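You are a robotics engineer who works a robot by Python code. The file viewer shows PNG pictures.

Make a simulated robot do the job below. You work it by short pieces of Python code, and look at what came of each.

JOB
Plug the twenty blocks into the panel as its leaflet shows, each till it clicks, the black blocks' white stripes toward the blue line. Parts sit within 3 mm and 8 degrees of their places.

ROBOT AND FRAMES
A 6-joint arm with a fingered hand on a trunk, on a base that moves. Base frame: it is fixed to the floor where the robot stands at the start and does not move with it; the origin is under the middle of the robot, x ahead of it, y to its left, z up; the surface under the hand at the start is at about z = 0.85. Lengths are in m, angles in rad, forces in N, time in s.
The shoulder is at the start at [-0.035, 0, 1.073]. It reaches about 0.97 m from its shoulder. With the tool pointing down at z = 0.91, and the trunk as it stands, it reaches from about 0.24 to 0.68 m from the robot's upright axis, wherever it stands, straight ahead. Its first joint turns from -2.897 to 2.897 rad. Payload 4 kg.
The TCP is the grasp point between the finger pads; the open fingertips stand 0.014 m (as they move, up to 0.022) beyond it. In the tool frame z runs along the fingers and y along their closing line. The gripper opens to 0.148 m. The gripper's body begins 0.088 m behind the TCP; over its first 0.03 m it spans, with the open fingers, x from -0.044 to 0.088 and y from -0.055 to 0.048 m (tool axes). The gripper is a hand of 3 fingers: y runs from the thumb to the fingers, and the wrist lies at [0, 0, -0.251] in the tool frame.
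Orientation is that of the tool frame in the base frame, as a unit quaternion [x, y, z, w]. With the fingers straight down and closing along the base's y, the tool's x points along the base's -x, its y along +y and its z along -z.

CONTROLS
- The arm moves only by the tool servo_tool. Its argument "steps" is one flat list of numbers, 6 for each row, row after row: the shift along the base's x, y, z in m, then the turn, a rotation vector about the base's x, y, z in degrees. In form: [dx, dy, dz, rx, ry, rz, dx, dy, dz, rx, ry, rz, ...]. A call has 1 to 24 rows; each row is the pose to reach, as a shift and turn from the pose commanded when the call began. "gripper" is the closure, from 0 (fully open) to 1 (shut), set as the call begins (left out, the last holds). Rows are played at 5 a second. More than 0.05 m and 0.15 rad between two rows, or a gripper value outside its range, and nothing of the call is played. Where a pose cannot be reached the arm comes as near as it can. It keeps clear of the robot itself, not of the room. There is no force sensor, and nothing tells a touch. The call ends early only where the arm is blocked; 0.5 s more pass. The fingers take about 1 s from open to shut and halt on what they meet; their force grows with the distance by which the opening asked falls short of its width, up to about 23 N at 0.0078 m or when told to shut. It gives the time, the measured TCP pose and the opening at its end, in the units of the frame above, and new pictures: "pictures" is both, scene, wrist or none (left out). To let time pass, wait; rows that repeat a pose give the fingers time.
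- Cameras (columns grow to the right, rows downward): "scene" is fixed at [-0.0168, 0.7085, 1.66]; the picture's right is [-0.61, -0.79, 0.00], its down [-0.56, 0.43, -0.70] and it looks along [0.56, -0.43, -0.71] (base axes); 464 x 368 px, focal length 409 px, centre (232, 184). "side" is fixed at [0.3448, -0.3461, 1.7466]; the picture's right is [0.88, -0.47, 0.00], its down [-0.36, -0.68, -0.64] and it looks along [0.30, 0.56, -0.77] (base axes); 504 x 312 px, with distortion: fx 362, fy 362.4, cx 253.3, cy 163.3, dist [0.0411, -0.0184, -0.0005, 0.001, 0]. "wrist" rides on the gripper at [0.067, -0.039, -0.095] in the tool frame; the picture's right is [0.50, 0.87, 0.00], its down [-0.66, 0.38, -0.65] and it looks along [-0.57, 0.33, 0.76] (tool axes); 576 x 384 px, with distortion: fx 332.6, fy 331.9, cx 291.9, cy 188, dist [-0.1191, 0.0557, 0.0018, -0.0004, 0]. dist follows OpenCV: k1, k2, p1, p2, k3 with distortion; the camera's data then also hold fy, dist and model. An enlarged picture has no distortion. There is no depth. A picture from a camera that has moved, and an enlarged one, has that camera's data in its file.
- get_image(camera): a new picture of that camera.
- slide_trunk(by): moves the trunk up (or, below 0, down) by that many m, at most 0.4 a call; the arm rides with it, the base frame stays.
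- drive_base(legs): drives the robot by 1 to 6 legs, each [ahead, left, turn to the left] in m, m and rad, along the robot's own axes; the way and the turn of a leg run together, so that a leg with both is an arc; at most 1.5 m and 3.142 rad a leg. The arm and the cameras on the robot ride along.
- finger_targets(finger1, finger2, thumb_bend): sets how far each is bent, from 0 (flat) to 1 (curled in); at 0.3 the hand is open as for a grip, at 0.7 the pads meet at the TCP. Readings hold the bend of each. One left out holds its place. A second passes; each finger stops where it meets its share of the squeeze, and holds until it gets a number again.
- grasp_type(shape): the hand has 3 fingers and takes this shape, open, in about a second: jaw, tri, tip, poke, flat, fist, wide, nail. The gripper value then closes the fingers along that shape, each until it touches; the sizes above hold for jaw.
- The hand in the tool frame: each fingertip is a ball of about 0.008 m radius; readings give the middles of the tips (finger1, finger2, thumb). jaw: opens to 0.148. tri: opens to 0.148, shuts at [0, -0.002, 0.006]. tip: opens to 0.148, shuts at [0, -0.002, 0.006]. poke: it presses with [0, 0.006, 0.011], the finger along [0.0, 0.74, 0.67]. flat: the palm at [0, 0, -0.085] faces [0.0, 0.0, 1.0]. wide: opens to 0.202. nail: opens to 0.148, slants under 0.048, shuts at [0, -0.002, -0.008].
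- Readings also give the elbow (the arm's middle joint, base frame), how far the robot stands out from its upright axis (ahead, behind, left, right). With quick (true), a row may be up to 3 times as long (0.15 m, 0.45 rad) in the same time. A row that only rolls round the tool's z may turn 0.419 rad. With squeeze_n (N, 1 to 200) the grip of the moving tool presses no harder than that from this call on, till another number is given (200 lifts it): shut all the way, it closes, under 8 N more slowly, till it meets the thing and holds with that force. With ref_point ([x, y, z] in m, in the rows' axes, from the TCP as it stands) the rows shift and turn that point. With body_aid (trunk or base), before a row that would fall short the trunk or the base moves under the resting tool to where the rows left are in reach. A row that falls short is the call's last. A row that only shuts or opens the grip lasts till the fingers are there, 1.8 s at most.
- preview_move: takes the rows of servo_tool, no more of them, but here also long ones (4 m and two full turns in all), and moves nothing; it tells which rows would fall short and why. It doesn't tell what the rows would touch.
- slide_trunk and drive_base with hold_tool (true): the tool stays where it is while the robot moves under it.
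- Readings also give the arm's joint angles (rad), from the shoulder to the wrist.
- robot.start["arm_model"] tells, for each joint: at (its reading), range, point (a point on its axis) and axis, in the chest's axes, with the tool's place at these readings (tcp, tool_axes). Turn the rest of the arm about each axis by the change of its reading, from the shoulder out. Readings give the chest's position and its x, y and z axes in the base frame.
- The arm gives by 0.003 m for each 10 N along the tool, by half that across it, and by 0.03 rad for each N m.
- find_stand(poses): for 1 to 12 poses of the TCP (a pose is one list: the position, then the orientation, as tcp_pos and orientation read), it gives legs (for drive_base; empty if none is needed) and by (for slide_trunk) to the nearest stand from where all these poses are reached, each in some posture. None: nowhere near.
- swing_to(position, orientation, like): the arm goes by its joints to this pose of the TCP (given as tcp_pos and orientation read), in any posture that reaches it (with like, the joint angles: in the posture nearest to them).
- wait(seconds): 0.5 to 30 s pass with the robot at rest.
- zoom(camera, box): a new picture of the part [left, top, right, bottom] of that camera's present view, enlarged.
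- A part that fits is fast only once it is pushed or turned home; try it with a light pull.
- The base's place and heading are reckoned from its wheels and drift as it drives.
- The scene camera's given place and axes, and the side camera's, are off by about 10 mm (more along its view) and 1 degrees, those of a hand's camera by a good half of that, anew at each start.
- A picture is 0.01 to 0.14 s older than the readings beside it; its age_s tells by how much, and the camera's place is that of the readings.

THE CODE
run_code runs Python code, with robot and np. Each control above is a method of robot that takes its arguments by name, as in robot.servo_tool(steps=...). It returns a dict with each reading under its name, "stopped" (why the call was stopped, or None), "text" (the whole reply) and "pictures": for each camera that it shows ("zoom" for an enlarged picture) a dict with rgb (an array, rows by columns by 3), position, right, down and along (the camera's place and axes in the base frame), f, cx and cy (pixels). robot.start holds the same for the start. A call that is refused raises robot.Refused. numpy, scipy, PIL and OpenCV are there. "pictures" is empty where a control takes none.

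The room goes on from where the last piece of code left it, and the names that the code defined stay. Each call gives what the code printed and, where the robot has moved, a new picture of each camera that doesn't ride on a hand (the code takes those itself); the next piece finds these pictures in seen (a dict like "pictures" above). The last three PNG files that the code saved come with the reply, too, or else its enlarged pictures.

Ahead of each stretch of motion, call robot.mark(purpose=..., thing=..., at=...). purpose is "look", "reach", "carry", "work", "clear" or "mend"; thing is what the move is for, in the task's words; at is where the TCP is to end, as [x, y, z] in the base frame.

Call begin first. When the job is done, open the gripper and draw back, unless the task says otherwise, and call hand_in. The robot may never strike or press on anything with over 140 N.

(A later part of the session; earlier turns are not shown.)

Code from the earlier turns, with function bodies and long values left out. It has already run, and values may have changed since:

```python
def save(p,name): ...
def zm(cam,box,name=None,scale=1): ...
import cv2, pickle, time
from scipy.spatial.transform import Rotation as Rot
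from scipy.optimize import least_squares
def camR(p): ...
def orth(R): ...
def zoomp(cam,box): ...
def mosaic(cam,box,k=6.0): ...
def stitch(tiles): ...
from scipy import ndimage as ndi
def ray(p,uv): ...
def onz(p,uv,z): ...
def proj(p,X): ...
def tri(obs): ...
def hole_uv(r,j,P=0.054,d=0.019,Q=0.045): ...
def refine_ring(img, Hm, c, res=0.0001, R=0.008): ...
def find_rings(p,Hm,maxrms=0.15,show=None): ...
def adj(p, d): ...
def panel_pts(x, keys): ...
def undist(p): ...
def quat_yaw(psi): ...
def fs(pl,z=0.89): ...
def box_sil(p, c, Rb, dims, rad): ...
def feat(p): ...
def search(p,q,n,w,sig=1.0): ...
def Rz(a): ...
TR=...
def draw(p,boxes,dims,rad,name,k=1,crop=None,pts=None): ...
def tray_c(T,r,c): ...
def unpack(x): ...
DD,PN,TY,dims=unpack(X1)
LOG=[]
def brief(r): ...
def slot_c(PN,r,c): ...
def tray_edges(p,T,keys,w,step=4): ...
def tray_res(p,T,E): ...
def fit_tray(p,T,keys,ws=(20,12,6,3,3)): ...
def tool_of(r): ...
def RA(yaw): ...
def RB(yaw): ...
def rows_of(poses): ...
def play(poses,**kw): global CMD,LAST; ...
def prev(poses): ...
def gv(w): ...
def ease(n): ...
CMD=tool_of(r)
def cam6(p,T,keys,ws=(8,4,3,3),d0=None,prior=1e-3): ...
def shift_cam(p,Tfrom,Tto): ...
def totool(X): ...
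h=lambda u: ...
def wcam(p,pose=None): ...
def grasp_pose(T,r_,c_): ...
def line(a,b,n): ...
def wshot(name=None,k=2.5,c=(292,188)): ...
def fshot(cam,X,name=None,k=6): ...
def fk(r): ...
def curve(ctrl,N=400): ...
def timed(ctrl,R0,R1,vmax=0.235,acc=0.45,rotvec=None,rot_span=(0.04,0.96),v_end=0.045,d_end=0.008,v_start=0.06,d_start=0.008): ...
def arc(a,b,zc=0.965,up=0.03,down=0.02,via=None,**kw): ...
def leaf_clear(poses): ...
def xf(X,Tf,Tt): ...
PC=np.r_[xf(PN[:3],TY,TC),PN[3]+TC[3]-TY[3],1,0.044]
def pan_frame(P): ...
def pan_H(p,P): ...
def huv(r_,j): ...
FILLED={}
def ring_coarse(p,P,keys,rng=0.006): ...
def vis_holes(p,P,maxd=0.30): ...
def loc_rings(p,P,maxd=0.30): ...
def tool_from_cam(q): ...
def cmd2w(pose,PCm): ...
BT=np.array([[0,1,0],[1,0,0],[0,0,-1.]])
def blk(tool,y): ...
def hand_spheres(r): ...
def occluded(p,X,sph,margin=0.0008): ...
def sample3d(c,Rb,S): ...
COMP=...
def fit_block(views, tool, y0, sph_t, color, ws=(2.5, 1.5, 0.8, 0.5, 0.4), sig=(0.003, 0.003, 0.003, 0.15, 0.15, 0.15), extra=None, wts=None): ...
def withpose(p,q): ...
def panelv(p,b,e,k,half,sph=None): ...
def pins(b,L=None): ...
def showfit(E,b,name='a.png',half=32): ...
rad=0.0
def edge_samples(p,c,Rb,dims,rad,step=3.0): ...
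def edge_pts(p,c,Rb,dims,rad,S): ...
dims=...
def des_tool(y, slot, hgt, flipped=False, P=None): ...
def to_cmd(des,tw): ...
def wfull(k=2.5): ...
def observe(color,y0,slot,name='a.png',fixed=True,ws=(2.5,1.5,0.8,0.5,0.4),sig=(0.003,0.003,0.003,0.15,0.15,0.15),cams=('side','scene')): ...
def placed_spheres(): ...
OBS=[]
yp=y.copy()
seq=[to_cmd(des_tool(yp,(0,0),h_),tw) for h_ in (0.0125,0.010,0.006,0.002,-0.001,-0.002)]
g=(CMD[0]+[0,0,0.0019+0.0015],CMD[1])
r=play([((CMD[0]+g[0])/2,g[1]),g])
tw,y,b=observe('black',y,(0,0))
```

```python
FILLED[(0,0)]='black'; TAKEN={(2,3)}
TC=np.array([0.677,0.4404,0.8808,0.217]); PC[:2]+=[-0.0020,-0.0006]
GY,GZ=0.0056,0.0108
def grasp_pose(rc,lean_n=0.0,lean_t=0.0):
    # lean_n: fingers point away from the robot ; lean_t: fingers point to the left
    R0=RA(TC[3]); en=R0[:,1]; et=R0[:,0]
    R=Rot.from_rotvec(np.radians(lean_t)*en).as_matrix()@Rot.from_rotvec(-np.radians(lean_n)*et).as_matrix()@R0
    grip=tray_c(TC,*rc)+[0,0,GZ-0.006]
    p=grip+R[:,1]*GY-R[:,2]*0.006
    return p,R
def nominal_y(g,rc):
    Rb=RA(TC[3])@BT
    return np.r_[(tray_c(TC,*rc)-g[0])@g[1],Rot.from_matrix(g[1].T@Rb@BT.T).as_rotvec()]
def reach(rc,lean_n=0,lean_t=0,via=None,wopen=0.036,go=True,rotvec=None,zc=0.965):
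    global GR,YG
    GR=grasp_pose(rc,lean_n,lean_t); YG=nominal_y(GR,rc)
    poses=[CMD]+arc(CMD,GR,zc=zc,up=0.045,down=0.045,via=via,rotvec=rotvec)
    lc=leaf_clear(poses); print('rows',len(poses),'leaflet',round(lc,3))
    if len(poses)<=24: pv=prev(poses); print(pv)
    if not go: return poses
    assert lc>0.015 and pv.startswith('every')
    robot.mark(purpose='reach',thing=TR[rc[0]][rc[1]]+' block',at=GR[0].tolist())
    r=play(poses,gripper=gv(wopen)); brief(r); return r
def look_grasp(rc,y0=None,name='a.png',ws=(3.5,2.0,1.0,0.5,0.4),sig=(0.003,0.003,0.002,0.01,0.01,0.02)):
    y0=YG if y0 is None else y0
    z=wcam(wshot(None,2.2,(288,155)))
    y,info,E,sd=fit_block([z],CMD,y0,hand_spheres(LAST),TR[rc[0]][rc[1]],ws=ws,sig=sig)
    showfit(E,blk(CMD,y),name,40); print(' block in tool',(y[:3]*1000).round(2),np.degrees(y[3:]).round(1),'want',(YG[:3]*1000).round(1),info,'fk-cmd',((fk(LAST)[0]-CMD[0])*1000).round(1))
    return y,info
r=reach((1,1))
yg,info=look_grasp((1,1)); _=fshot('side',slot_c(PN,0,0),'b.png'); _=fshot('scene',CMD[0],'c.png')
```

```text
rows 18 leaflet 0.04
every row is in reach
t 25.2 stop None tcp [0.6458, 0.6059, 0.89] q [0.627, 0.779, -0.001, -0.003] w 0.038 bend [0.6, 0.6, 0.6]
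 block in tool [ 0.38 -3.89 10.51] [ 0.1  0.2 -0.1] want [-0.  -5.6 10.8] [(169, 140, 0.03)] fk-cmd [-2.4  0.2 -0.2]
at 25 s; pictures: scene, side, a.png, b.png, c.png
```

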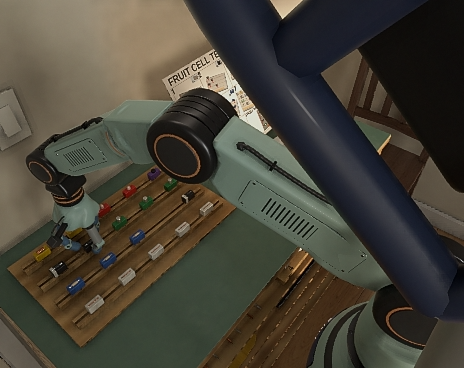

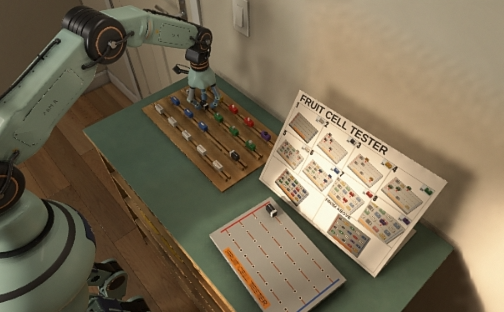

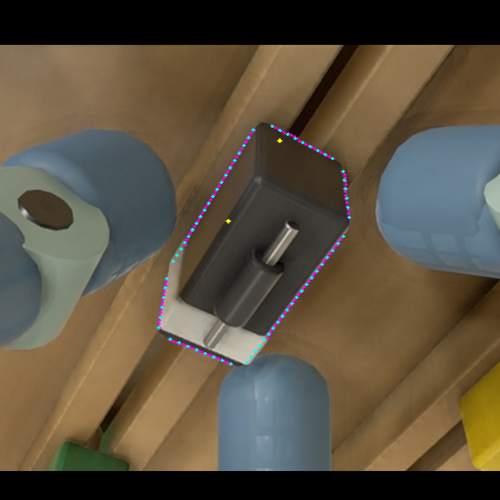

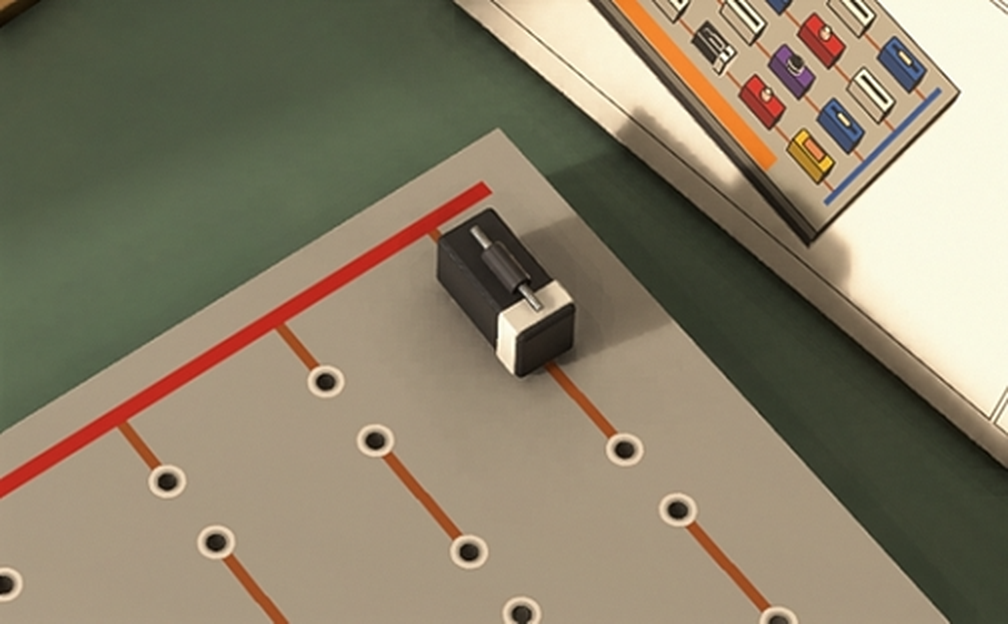

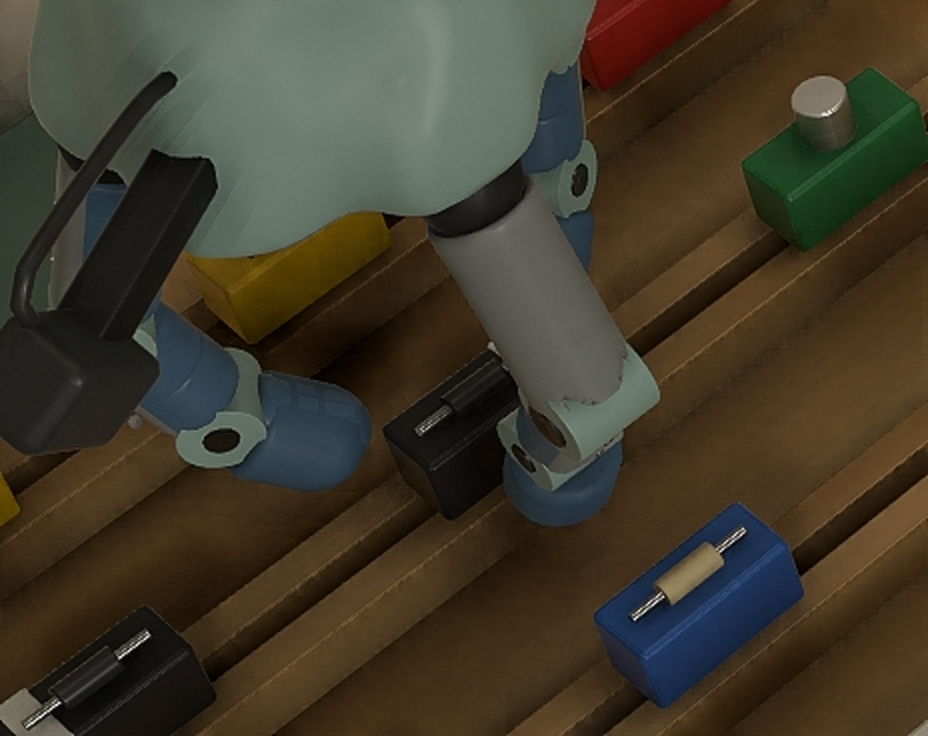

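```python
def grip(rc,yg,w=0.018):
    d=CMD[1]@(yg[:3]-YG[:3]); d=np.clip(d,-0.004,0.004)
    g=(CMD[0]+d*0.8,CMD[1])
    robot.mark(purpose='reach',thing=TR[rc[0]][rc[1]]+' block',at=g[0].tolist())
    r=play([g,g],gripper=gv(w)); brief(r); print(r['fingertips']); TAKEN.add(rc)
    return r
r=grip((1,1),yg)
yh,info=look_grasp((1,1),sig=(0.003,0.003,0.002,0.05,0.03,0.06),ws=(2,1.2,.6,.4))
```

```text
t 26.1 stop None tcp [0.6453, 0.6077, 0.8905] q [0.627, 0.779, 0.0, -0.002] w 0.022 bend [0.64, 0.64, 0.64]
[[0.0164, 0.01, 0.0062], [-0.016, 0.0094, 0.006], [-0.0001, -0.0198, 0.0052]]
 block in tool [-0.81 -3.52 12.64] [2.6 2.  0.6] want [-0.  -5.6 10.8] [(88, 73, 0.07)] fk-cmd [-2.9 -0.1 -1.1]
at 26 s; pictures: scene, side, a.png
```

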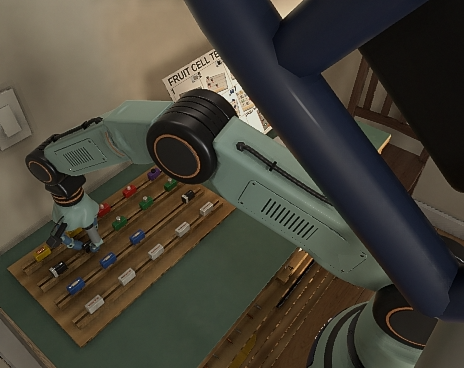

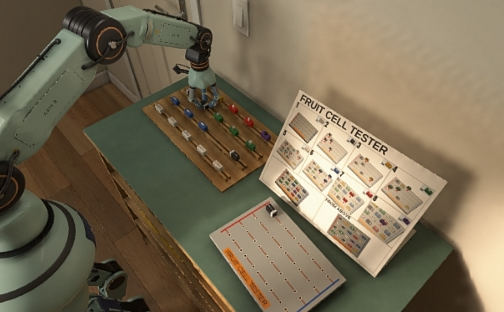

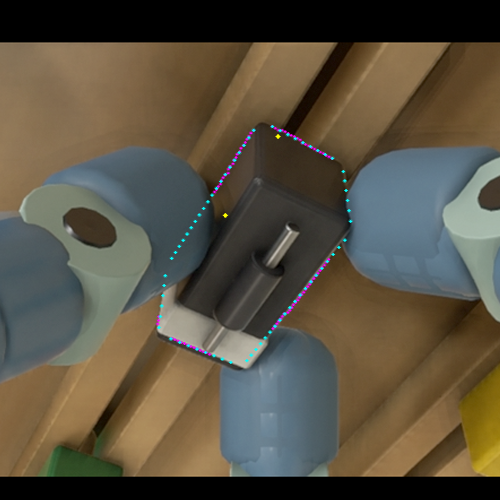

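```python
def search(p,q,n,w,sig=1.0,pol=0):
    F=feat(p); ts=np.arange(-w-2,w+2.01,0.25)
    P=(q[:,None]+ts[None,:,None]*n[:,None]).astype(np.float32)
    v=cv2.remap(F,P[...,0],P[...,1],cv2.INTER_LINEAR,borderMode=cv2.BORDER_REPLICATE)
    dv=ndi.gaussian_filter1d(v,sig*4,axis=1,order=1)*4
    g=np.linalg.norm(dv,axis=2)
    if pol: g=g*(dv[...,0]*pol>0)
    gw=g*np.exp(-0.5*(ts/(w*0.9))**2); gw[:,:8]=0; gw[:,-8:]=0
    k=gw.argmax(1); i=np.arange(len(q))
    for _ in range(6):
        k=np.clip(k,1,len(ts)-2); k=k+np.argmax(np.c_[g[i,k-1],g[i,k]+1e-9,g[i,k+1]],1)-1
    k=np.clip(k,1,len(ts)-2)
    ins=(q[:,0]>w)&(q[:,1]>w)&(q[:,0]<F.shape[1]-w)&(q[:,1]<F.shape[0]-w)
    return q+ts[k][:,None]*n,g[i,k]*ins*(np.abs(ts[k])<w)
STRIPE=-1
def fit_block(views,tool,y0,sph_t,color,ws=(2.5,1.5,0.8,0.5,0.4),sig=(0.003,0.003,0.003,0.15,0.15,0.15),extra=None,ystart=None):
    y0=np.array(y0,float); y=y0.copy() if ystart is None else np.array(ystart,float)
    sph=np.c_[tool[0]+sph_t[:,:3]@tool[1].T,sph_t[:,3]]
    if extra is not None and len(extra): sph=np.r_[sph,extra]
    for w in ws:
        c,Rb=blk(tool,y); E=[]; cs=np.array(COMP[color]); cs=np.c_[c+cs[:,:3]@Rb.T,cs[:,3]]
        for i,p in enumerate(views):
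            ppm=p['f']/((c-p['position'])@p['along'])/1000
            S=edge_samples(p,c,Rb,dims,rad,max(1.5,ppm*0.5)); q,n=edge_pts(p,c,Rb,dims,rad,S); X=sample3d(c,Rb,S)
            yb=((X-c)@Rb)[:,1]*STRIPE
            dq=np.array([ray(p,u) for u in q]); X=p['position']+dq*np.linalg.norm(X-p['position'],axis=1)[:,None]
            vis=~occluded(p,X,sph)&~occluded(p,p['position']+dq*3,cs,0.0005)
            if color=='black': vis&=~((yb>0.008)&(yb<0.0165))
            e,g=search(p,q,n,max(2.0,w*ppm),max(0.6,w*ppm/10),1 if color=='black' else 0); ok=vis&(g>0.015/max(1,w*ppm/8))
            E.append((p,S[ok],e[ok],ppm,0.10 if ppm>4 else 0.25,vis.sum()))
        def f(y_):
            c,Rb=blk(tool,y_); out=[]
            for p,S,e,ppm,sg,_ in E:
                if len(S)==0: continue
                q,n=edge_pts(p,c,Rb,dims,rad,S); d=((q-e)*n).sum(1)/ppm/(sg*max(1,w*1.5))
                out.append(np.sign(d)*np.sqrt(np.log1p(d*d))*0.6)
            return np.concatenate(out+[(y_-y0)/np.array(sig)])
        s=least_squares(f,y,x_scale=[1e-3]*3+[0.05]*3); y=s.x
    c,Rb=blk(tool,y); info=[]
    for p,S,e,ppm,sg,nv in E:
        if len(S): q,n=edge_pts(p,c,Rb,dims,rad,S); d=np.abs(((q-e)*n).sum(1))/ppm; info.append((int(nv),int((d<sg*2).sum()),round(float(np.median(d)),2)))
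        else: info.append((int(nv),0,9))
    return y,info,E,np.sqrt(np.diag(np.linalg.inv(s.jac.T@s.jac)))
yh,info=look_grasp((1,1),y0=yg,sig=(0.003,0.003,0.001,0.05,0.03,0.06),ws=(2,1.2,.6,.4))
def w2cmd(pose):
    R=Rz(PC[3]-PN[3]); return R@(pose[0]-PN[:3])+PC[:3],R@pose[1]
def carry(slot,yh,color,flipped=False,via=None,hgt=0.016,go=True,rotvec=None,zc=0.965):
    g=w2cmd(des_tool(yh,slot,hgt,flipped))
    poses=arc(CMD,g,zc=zc,up=0.04,down=0.03,via=via,rotvec=rotvec)
    lc=leaf_clear(poses); print('rows',len(poses),'leaflet',round(lc,3))
    if len(poses)<=24: pv=prev(poses); print(pv)
    if not go: return poses
    assert lc>0.015 and pv.startswith('every')
    robot.mark(purpose='carry',thing=color+' block',at=g[0].tolist())
    r=play(poses); brief(r); print(r['fingertips'],((fk(r)[0]-CMD[0])*1000).round(1)); return r
assert info[0][1]>0.85*info[0][0] and abs(yh[2]-0.0105)<0.0015
yc=yh.copy(); yc[3:]=0
r=carry((1,1),yc,'black')
tw,y,b=observe('black',yh,(1,1),'b.png')
```

```text
block in tool [-0.07 -4.2  10.79] [-1.6  0.5 -0.6] want [-0.  -5.6 10.8] [(94, 84, 0.03)] fk-cmd [-2.9 -0.1 -1.1]
rows 18 leaflet 0.062
every row is in reach
t 30.2 stop None tcp [0.5957, 0.0525, 0.9134] q [0.658, 0.753, 0.002, 0.0] w 0.0212 bend [0.71, 0.71, 0.64]
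[[0.007, 0.0081, 0.0023], [-0.0067, 0.0077, 0.0029], [0.0002, -0.019, 0.0059]] [-3.1  1.2 -0.6]
rings 15 0.04 tool-cmd mm [-0.48 -0.48 -0.04] deg [ 0.16 -0.03 -0.07]
 in hand [ 0.11 -4.38  9.69] [-4.   0.1 -1.1] [(69, 65, 0.02), (39, 36, 0.02), (40, 40, 0.11)] pins-holes [[0.6, -0.01, 5.14], [0.94, 0.04, 5.07]] gap 17.05 tilt [-3.9 -0.8]
at 30 s; pictures: scene, side, a.png, b.png
```

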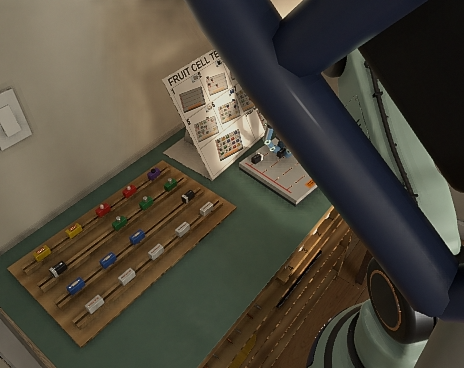

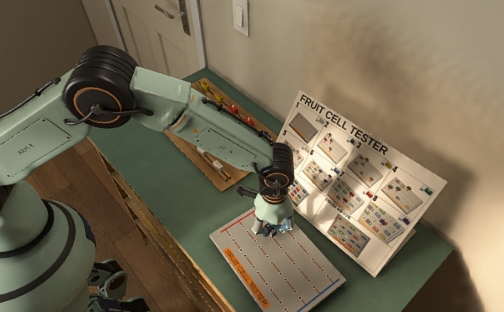

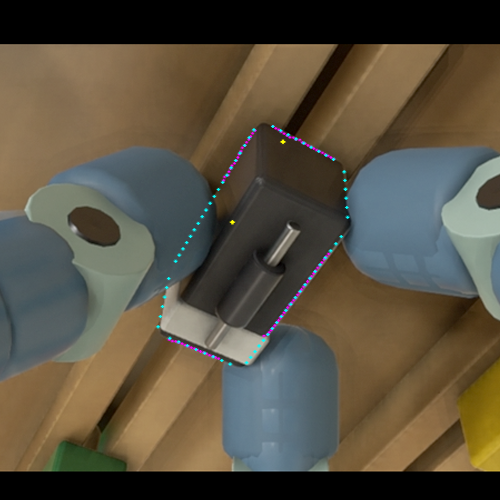

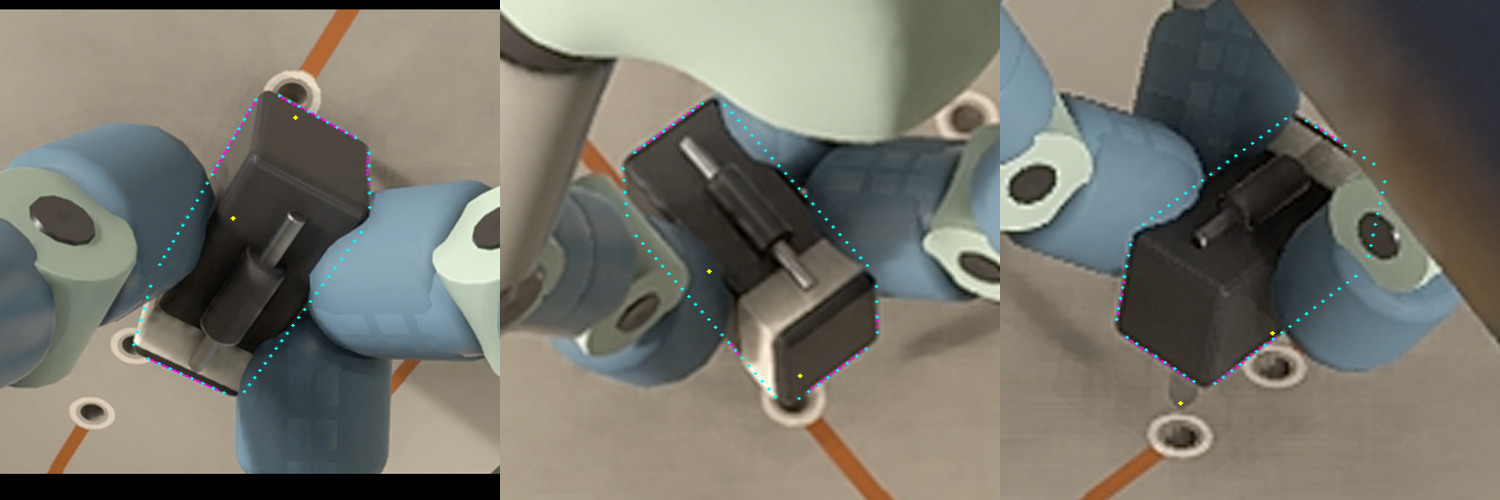

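```python
def insert(slot,y,tw,color,flipped=False,press=0.003,h0=None):
    gap0=blk(tw,y)[0][2]-0.009-PN[2]
    hs=[max(0.0135,gap0-0.002),0.0125,0.0095,0.005,0.001,-press+0.0007,-press]
    seq=[to_cmd(des_tool(y,slot,h_,flipped),tw) for h_ in hs]
    robot.mark(purpose='work',thing=color+' block',at=seq[-1][0].tolist())
    r=play(seq); brief(r); print(r['fingertips'],((fk(r)[0]-CMD[0])*1000).round(1)); return r
def pull(color,tw,amount=0.0016):
    dz=tw[0][2]-cmd2w(CMD,PC)[0][2]
    g=(CMD[0]+[0,0,dz+amount+0.0002],CMD[1])
    robot.mark(purpose='work',thing=color+' block',at=g[0].tolist())
    r=play([((CMD[0]+g[0])/2,g[1]),g]); brief(r); return r
def gap_of(b): return b[0][2]-0.009-PN[2]
r=insert((1,1),y,tw,'black')
tw,y,b=observe('black',y,(1,1),'a.png')
if abs(gap_of(b))<0.0004:
    pull('black',tw); tw,y,b=observe('black',y,(1,1),'b.png')
```

```text
t 32.0 stop None tcp [0.5979, 0.0527, 0.8953] q [0.663, 0.748, -0.028, -0.021] w 0.0219 bend [0.71, 0.71, 0.63]
[[0.007, 0.0081, 0.0023], [-0.0062, 0.0086, 0.0018], [-0.0001, -0.0184, 0.0053]] [-2.   1.4  1.9]
rings 16 0.05 tool-cmd mm [-0.32 -0.62  2.24] deg [0.02 0.05 0.14]
 in hand [ 0.27 -4.58  8.99] [-4.   0.3 -0.7] [(70, 62, 0.02), (39, 35, 0.1), (38, 38, 0.12)] pins-holes [[-0.0, -0.02, -12.0], [-0.07, -0.03, -12.01]] gap -0.0 tilt [ 0. -0.]
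t 32.7 stop None tcp [0.5966, 0.0539, 0.8954] q [0.663, 0.748, -0.028, -0.022] w 0.0219 bend [0.71, 0.71, 0.63]
rings 15 0.04 tool-cmd mm [-0.32 -0.36 -1.44] deg [0.05 0.1  0.15]
 in hand [ 0.04 -4.59  9.33] [-3.9  0.2 -0.6] [(68, 61, 0.01), (38, 36, 0.02), (37, 37, 0.11)] pins-holes [[-0.04, -0.03, -11.98], [-0.15, -0.04, -11.96]] gap 0.03 tilt [0.1 0.1]
at 33 s; pictures: scene, side, a.png, b.png
```

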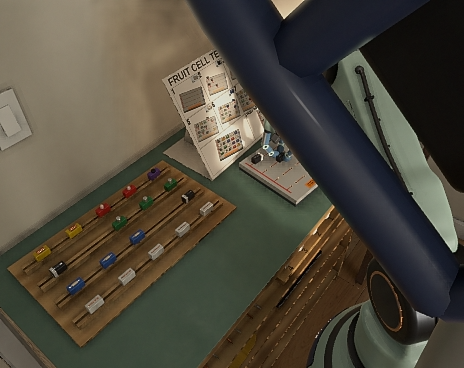

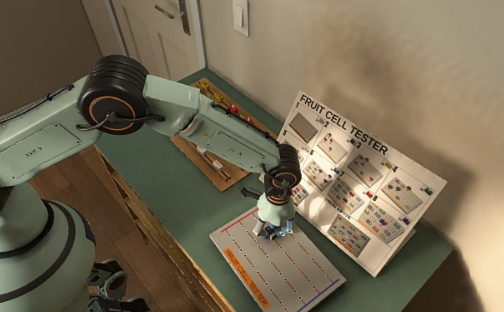

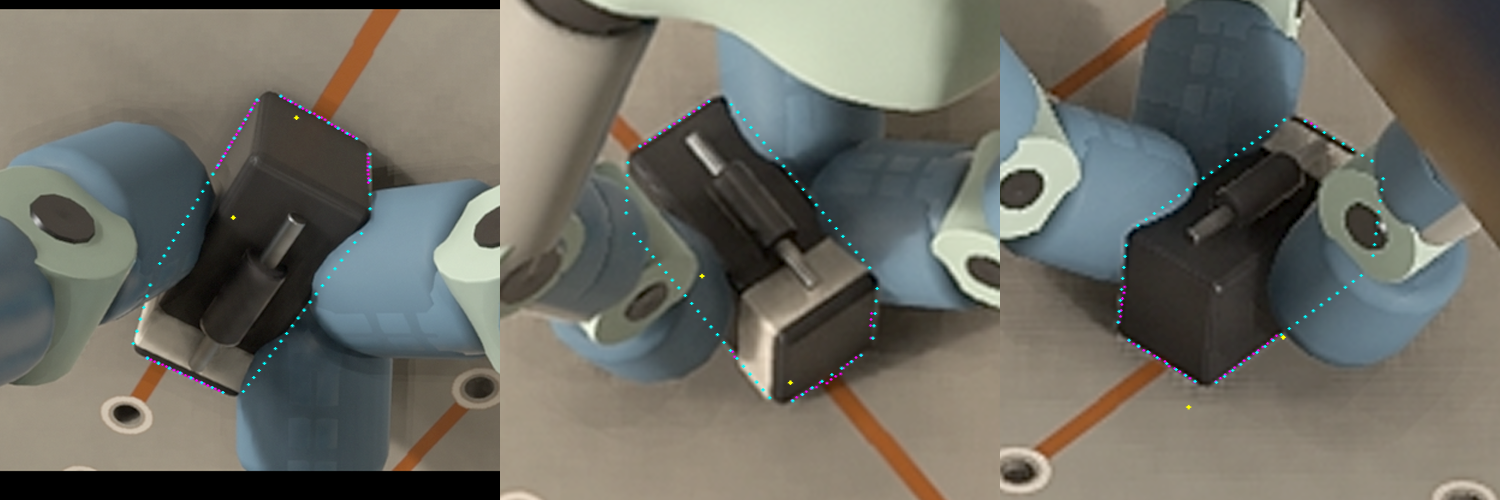

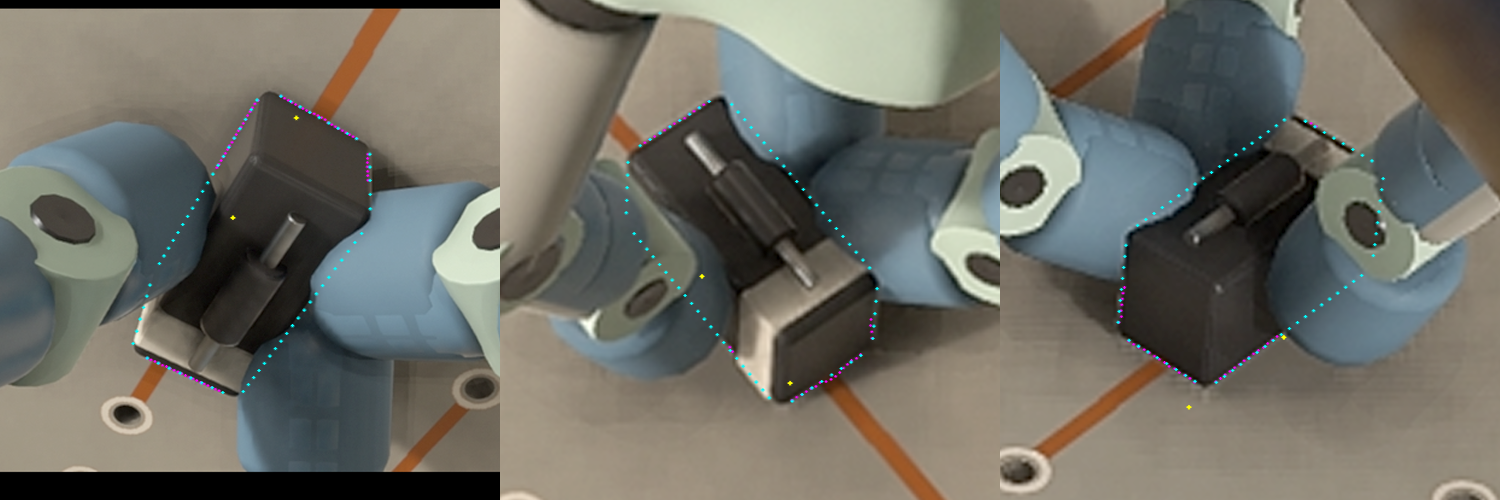

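```python
FILLED[(1,1)]='black'; STRIPE=1; GZ=0.0106
r=reach((1,0))
yg,info=look_grasp((1,0)); _=fshot('side',slot_c(PN,1,1),'b.png',5); print(r['joint angles'])
```

```text
rows 21 leaflet 0.07
every row is in reach
t 37.9 stop None tcp [0.6258, 0.6921, 0.8913] q [0.628, 0.778, 0.0, 0.001] w 0.0368 bend [0.6, 0.61, 0.6]
 block in tool [-2.12 -4.27 11.72] [-0.7 -0.6 -0.2] want [-0.  -5.6 10.6] [(148, 142, 0.04)] fk-cmd [-2.   2.  -0.5]
[-0.358, 1.084, 0.0, 0.887, -0.04, 1.089, 0.398]
at 38 s; pictures: scene, side, a.png, b.png
```

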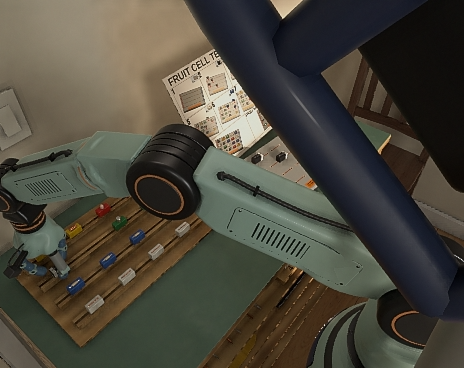

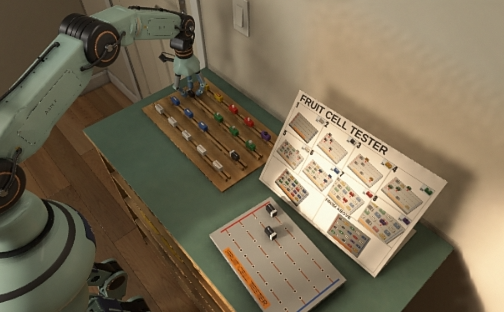

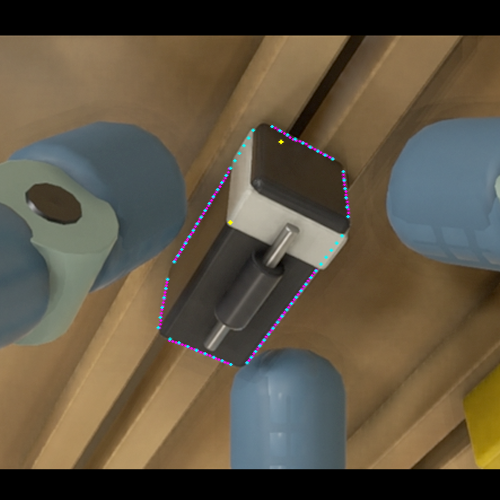

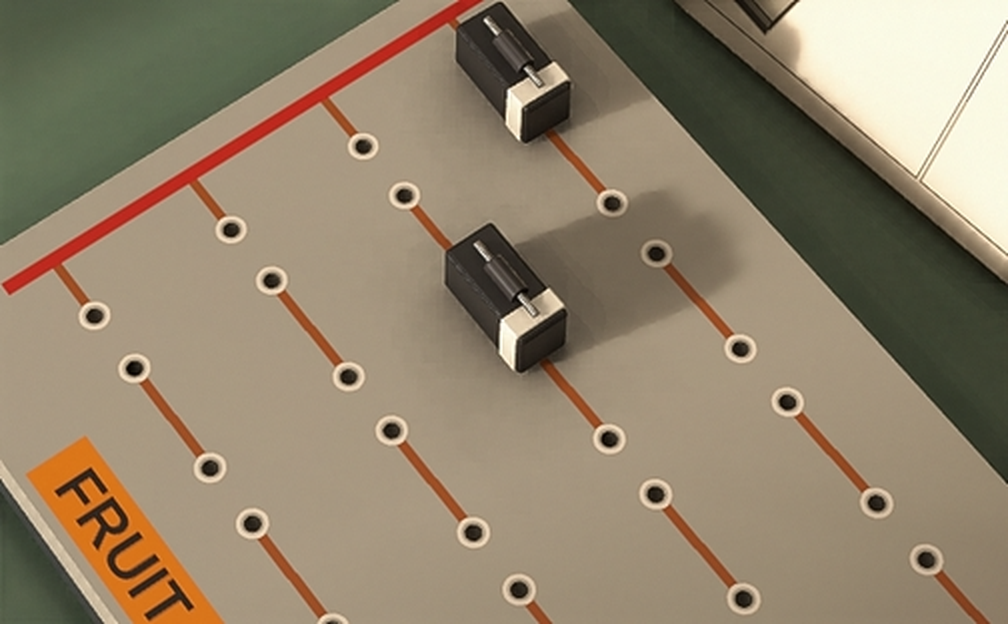

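```python
YW=np.array([0,-0.0042,0.0106])
def grip(rc,yg,fb=0.655,tb=0.72):
    global LAST
    nm=TR[rc[0]][rc[1]]+' block'
    e=yg[:3]-(YG[:3]+[0,GY-0.0042,0])
    if abs(e[0])>0.0016 or abs(e[1])>0.0018 or abs(e[2])>0.0013:
        g=(CMD[0]+CMD[1]@np.clip(e,-0.004,0.004),CMD[1])
        robot.mark(purpose='reach',thing=nm,at=g[0].tolist())
        r=play([g],gripper=gv(0.031)); brief(r)
    robot.mark(purpose='reach',thing=nm,at=CMD[0].tolist())
    r=robot.finger_targets(finger1=fb,finger2=fb,thumb_bend=tb); LOG.append(r); LAST=r; brief(r); print(r['fingertips']); TAKEN.add(rc)
    return r
r=grip((1,0),yg); print(r['text'])
yh,info=look_grasp((1,0),y0=np.r_[YW,0,0,0],sig=(0.003,0.003,0.0015,0.05,0.03,0.06),ws=(2.5,1.5,.8,.4))
```

```text
t 38.6 stop None tcp [0.6261, 0.6895, 0.891] q [0.628, 0.778, 0.0, 0.001] w 0.0329 bend [0.67, 0.66, 0.61]
t 39.9 stop None tcp [0.6255, 0.6908, 0.8926] q [0.628, 0.778, -0.001, 0.001] w 0.0174 bend [0.63, 0.64, 0.69]
[[0.0176, 0.0126, 0.0036], [-0.0175, 0.0127, 0.0038], [0.0001, -0.0149, 0.007]]
time_s: 39.9
tcp_pos: [0.6255, 0.6908, 0.8926]
orientation: [0.628, 0.778, -0.001, 0.001]
width: 0.0174
shape: fingers
bend: [0.63, 0.64, 0.69]
fingertips: [[0.0176, 0.0126, 0.0036], [-0.0175, 0.0127, 0.0038], [0.0001, -0.0149, 0.007]]
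joint angles: [-0.356, 1.075, 0.0, 0.902, -0.038, 1.084, 0.394]
elbow: [0.3615, 0.5089, 1.2723]
trunk travel left (down, up): [-0.305, 0.012]
robot x, y, heading: [0.071, 0.3124, 0.24]
stands out: [0.679, 0.26, 0.332, 0.26]
chest position: [0.0304, 0.3052, 1.1601]
chest axes: [[0.9681, 0.2339, -0.0902], [-0.2349, 0.972, 0.0], [0.0877, 0.0212, 0.9959]]
 block in tool [-1.34 -5.67 10.6 ] [0.6 1.6 1.4] want [-0.  -5.6 10.6] [(89, 67, 0.06)] fk-cmd [-4.   3.   1.8]
at 40 s; pictures: scene, side, a.png
```

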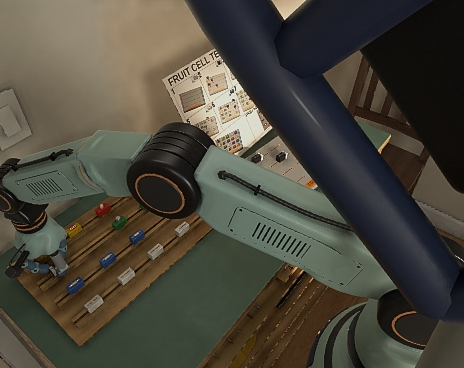

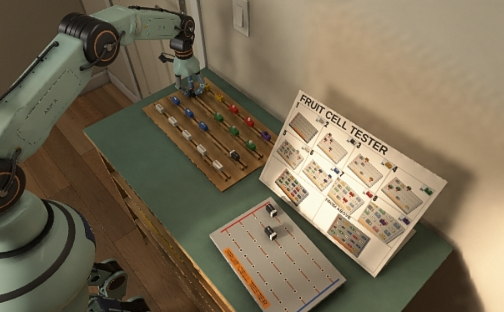

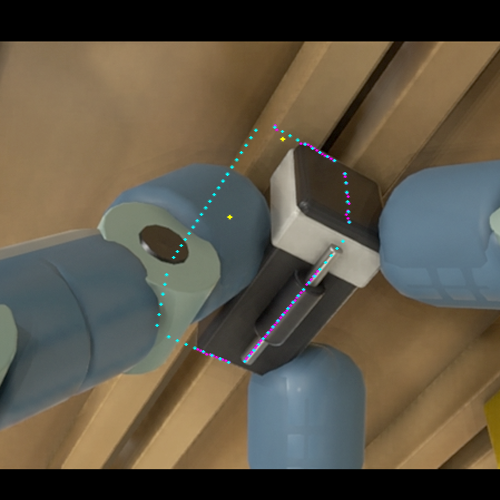

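```python
for q in LOG[-3:]: print(q['width'],q['bend'],q['fingertips'],q['tcp_pos'],fk(q)[0])
for yy in (-0.001,0.001,0.003):
    yh,info=look_grasp((1,0),y0=np.r_[-0.001,yy,0.0106,0,0,0],sig=(0.003,0.003,0.003,0.2,0.1,0.1),ws=(2.5,1.5,.8,.4))
S_=mosaic('scene',[0,215,130,350]); feat(S_); pS=adj(S_,DD['scene'])
Tn,E,s=fit_tray(pS,TY,[(2,0),(2,1),(3,0),(3,1),(3,2),(2,2)],ws=(6,3,3)); print(Tn-TY)
draw(pS,[(tray_c(TY,*k),Rz(TY[3])) for k in [(1,0),(2,0),(2,1),(3,0),(3,1),(3,2),(2,2)]],dims,rad,'b.png')
_=fshot('side',CMD[0],'c.png')
```

```text
0.0368 [0.6, 0.61, 0.6] [[0.0222, 0.0134, 0.0059], [-0.022, 0.0133, 0.0056], [-0.0003, -0.0261, 0.0063]] [0.6258, 0.6921, 0.8913] [0.6256 0.6926 0.8909]
0.0329 [0.67, 0.66, 0.61] [[0.0137, 0.0093, 0.0016], [-0.0147, 0.0091, 0.0031], [-0.0005, -0.0201, 0.0039]] [0.6261, 0.6895, 0.891] [0.6255 0.6909 0.8912]
0.0174 [0.63, 0.64, 0.69] [[0.0176, 0.0126, 0.0036], [-0.0175, 0.0127, 0.0038], [0.0001, -0.0149, 0.007]] [0.6255, 0.6908, 0.8926] [0.624  0.6915 0.8921]
 block in tool [-1.49  1.17 10.92] [-0.1  0.7  0.4] want [-0.  -5.6 10.6] [(71, 64, 0.05)] fk-cmd [-4.   3.   1.8]
 block in tool [-1.69  1.18 11.43] [ 3.5 -1.   1.7] want [-0.  -5.6 10.6] [(67, 62, 0.03)] fk-cmd [-4.   3.   1.8]
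 block in tool [-1.53  1.22 11.  ] [-0.2  0.4  0.4] want [-0.  -5.6 10.6] [(70, 63, 0.04)] fk-cmd [-4.   3.   1.8]
[ 0.001   0.0001  0.0001 -0.0027]
at 40 s; pictures: a.png, b.png, c.png
```

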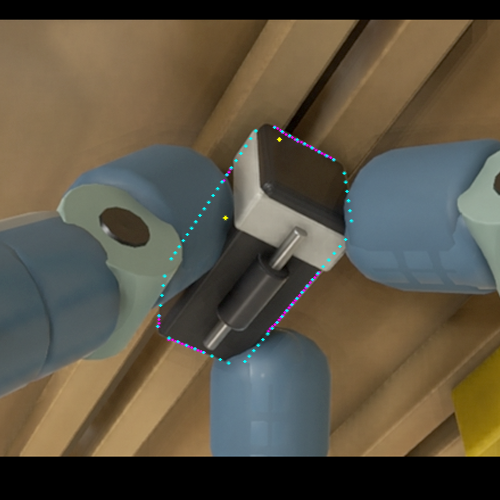

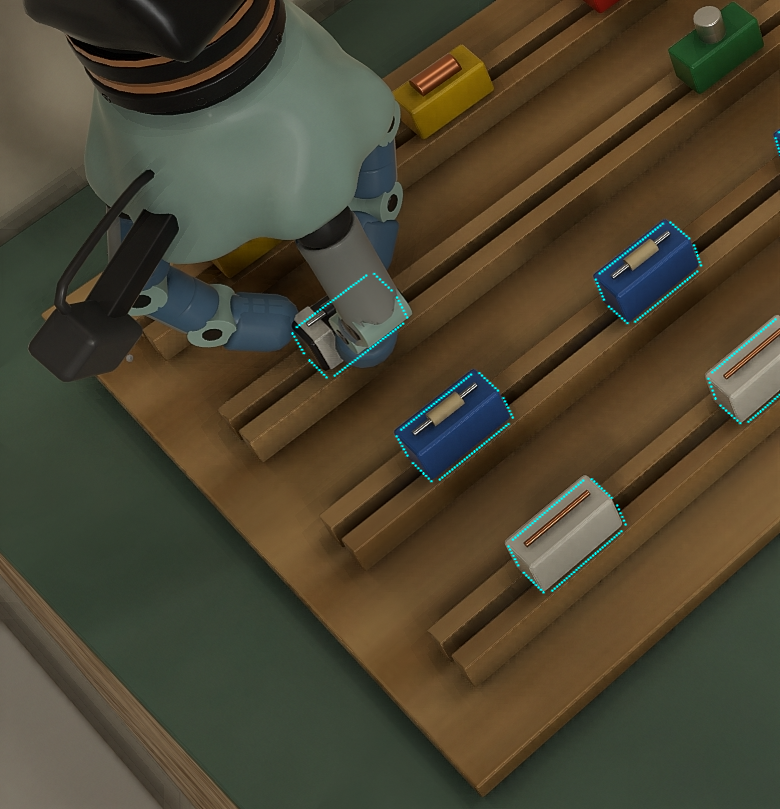

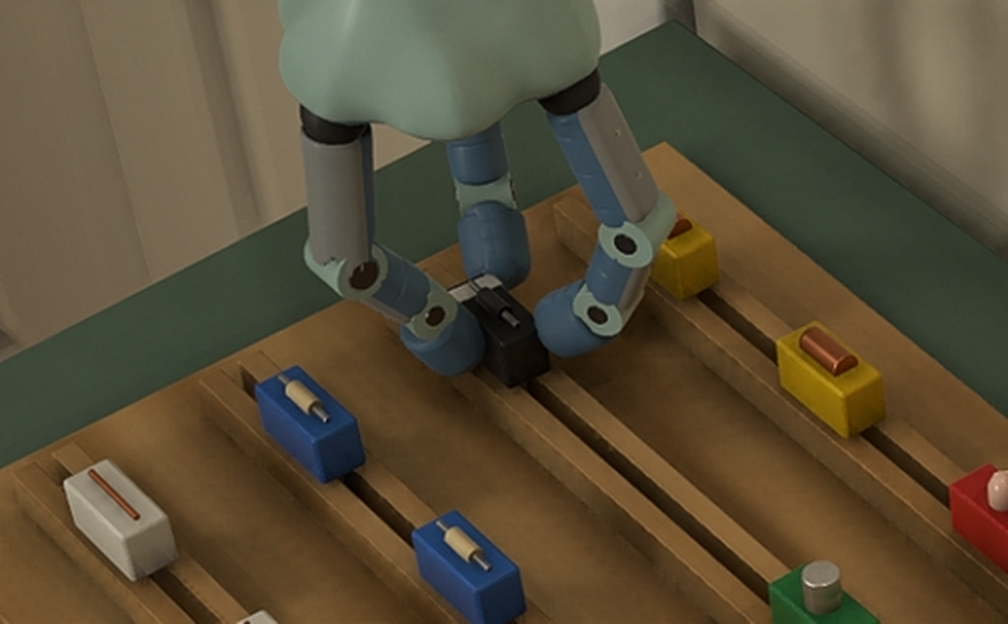

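```python
robot.mark(purpose='mend',thing='black block',at=CMD[0].tolist())
r=play([CMD,CMD],gripper=gv(0.018)); brief(r); print(r['fingertips'],r['shape'])
def look_multi(rc,name='a.png'):
    z=wcam(wshot(None,2.2,(288,155))); best=None; sp=hand_spheres(LAST)
    for yy in (-0.0045,-0.0015,-0.007):
        y0=np.r_[0,yy,YG[2],YG[3:]]
        y,info,E,sd=fit_block([z],CMD,y0,sp,TR[rc[0]][rc[1]],ws=(2.5,1.5,.8,.4),sig=(0.003,0.004,0.0015,0.06,0.03,0.08))
        sc=info[0][1]/info[0][0]-info[0][2]
        if best is None or sc>best[0]: best=(sc,y,info,E)
        if sc>0.88: break
    sc,y,info,E=best; showfit(E,blk(CMD,y),name,40)
    print(' held',(y[:3]*1000).round(2),np.degrees(y[3:]).round(1),info,'fk-cmd',((fk(LAST)[0]-CMD[0])*1000).round(1)); return y,sc
yh,sc=look_multi((1,0))
```

```text
t 41.3 stop None tcp [0.6247, 0.6895, 0.8905] q [0.628, 0.778, -0.001, 0.001] w 0.0207 bend [0.63, 0.65, 0.68]
[[0.017, 0.0136, 0.004], [-0.015, 0.0138, 0.0025], [-0.0004, -0.0135, 0.0076]] jaw
 held [-1.82  0.55 10.51] [2.2 0.8 2.2] [(62, 60, 0.03)] fk-cmd [-3.   3.7  0.6]
at 41 s; pictures: scene, side, a.png
```

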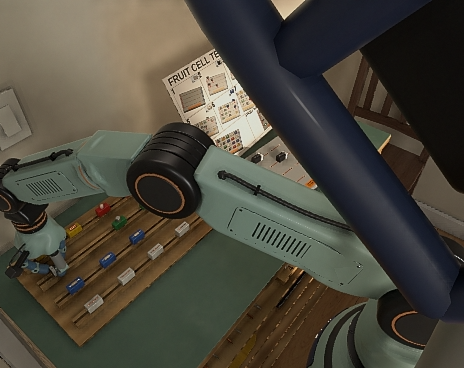

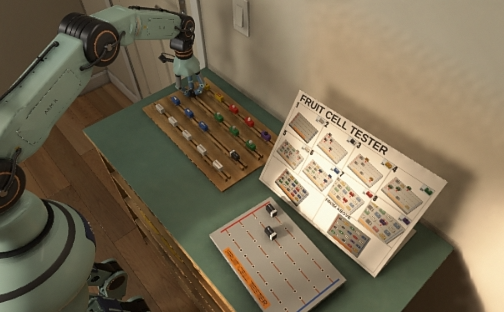

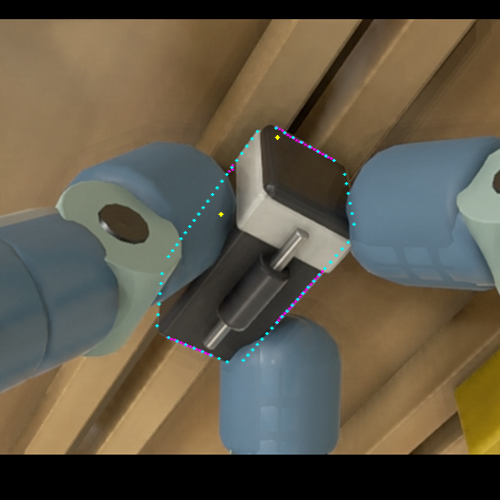

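```python
GZ=0.0102
robot.mark(purpose='mend',thing='black block',at=CMD[0].tolist())
g=(CMD[0]+CMD[1]@[-0.0006,0.0015,0.0003],CMD[1])
r=play([CMD,g],gripper=gv(0.040)); brief(r); print(r['fingertips'])
YG[2]=GZ
yg,info=look_grasp((1,0),y0=np.r_[-0.001,-0.003,0.0105,0,0,0])
```

```text
t 42.6 stop None tcp [0.6277, 0.689, 0.8908] q [0.627, 0.779, -0.001, 0.002] w 0.0412 bend [0.59, 0.59, 0.59]
[[0.024, 0.0142, 0.0062], [-0.0244, 0.0143, 0.0058], [-0.0003, -0.0274, 0.0061]]
 block in tool [-0.68 -1.02 10.7 ] [-0.8 -0.4  0.2] want [-0.  -5.6 10.2] [(147, 139, 0.04)] fk-cmd [-1.8  0.6 -0.1]
at 43 s; pictures: scene, side, a.png
```

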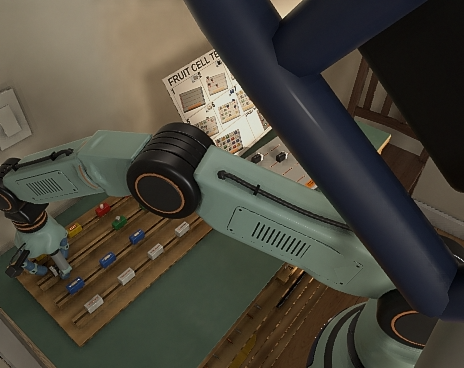

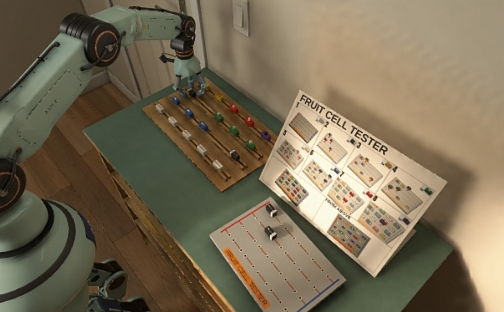

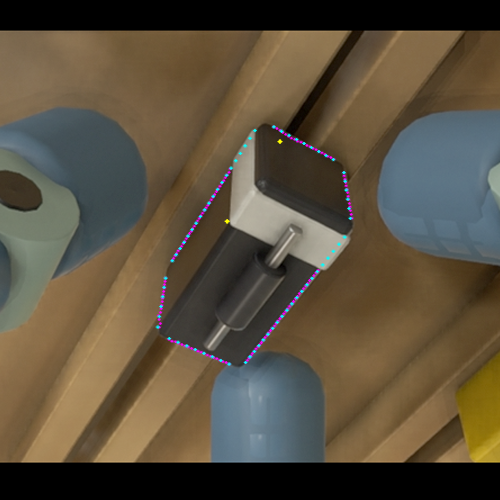

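```python
def tray_now():
    S_=mosaic('scene',[0,165,235,345]); feat(S_); pS=adj(S_,DD['scene']); return pS
pS=tray_now()
keys=[(2,0),(2,1),(2,2),(3,0),(3,1),(3,2),(3,3),(3,4),(1,2),(0,2)]
Tn,E,s=fit_tray(pS,TY,keys,ws=(14,8,4,3,3)); print(Tn-TY,np.median(np.abs(s.fun)))
for k in [(0,0),(1,0),(3,0),(0,4),(3,4)]: print(k,((tray_c(Tn,*k)-tray_c(TY,*k))*1000).round(1))
draw(pS,[(tray_c(TY,*k),Rz(TY[3])) for k in keys+[(1,0)]],dims,rad,'b.png')
m=wfull(); feat(m); pw=wcam(m)
Tw,E,s=fit_tray(pw,TC,[(2,1),(0,1),(1,2),(0,2),(2,0),(2,2)],ws=(25,15,8,4,3)); print(Tw-TC,np.median(np.abs(s.fun)))
draw(pw,[(tray_c(TC,*k),Rz(TC[3])) for k in [(1,0),(2,1),(0,1),(1,2),(0,2),(2,0),(2,2)]],dims,rad,'a.png')
print(LAST['robot x, y, heading'],LAST['chest position'])
```

```text
[ 0.001  -0.      0.0001 -0.0035] 0.24203371976478788
(0, 0) [ 1.9 -0.   0.1]
(1, 0) [1.8 0.2 0.1]
(3, 0) [1.7 0.6 0.1]
(0, 4) [ 0.7 -0.3  0.1]
(3, 4) [0.6 0.4 0.1]
[ 0.0046  0.0006 -0.0007  0.0149] 0.726385168021633
[0.0711, 0.3124, 0.24] [0.0318, 0.303, 1.1595]
at 43 s; pictures: b.png, a.png
```

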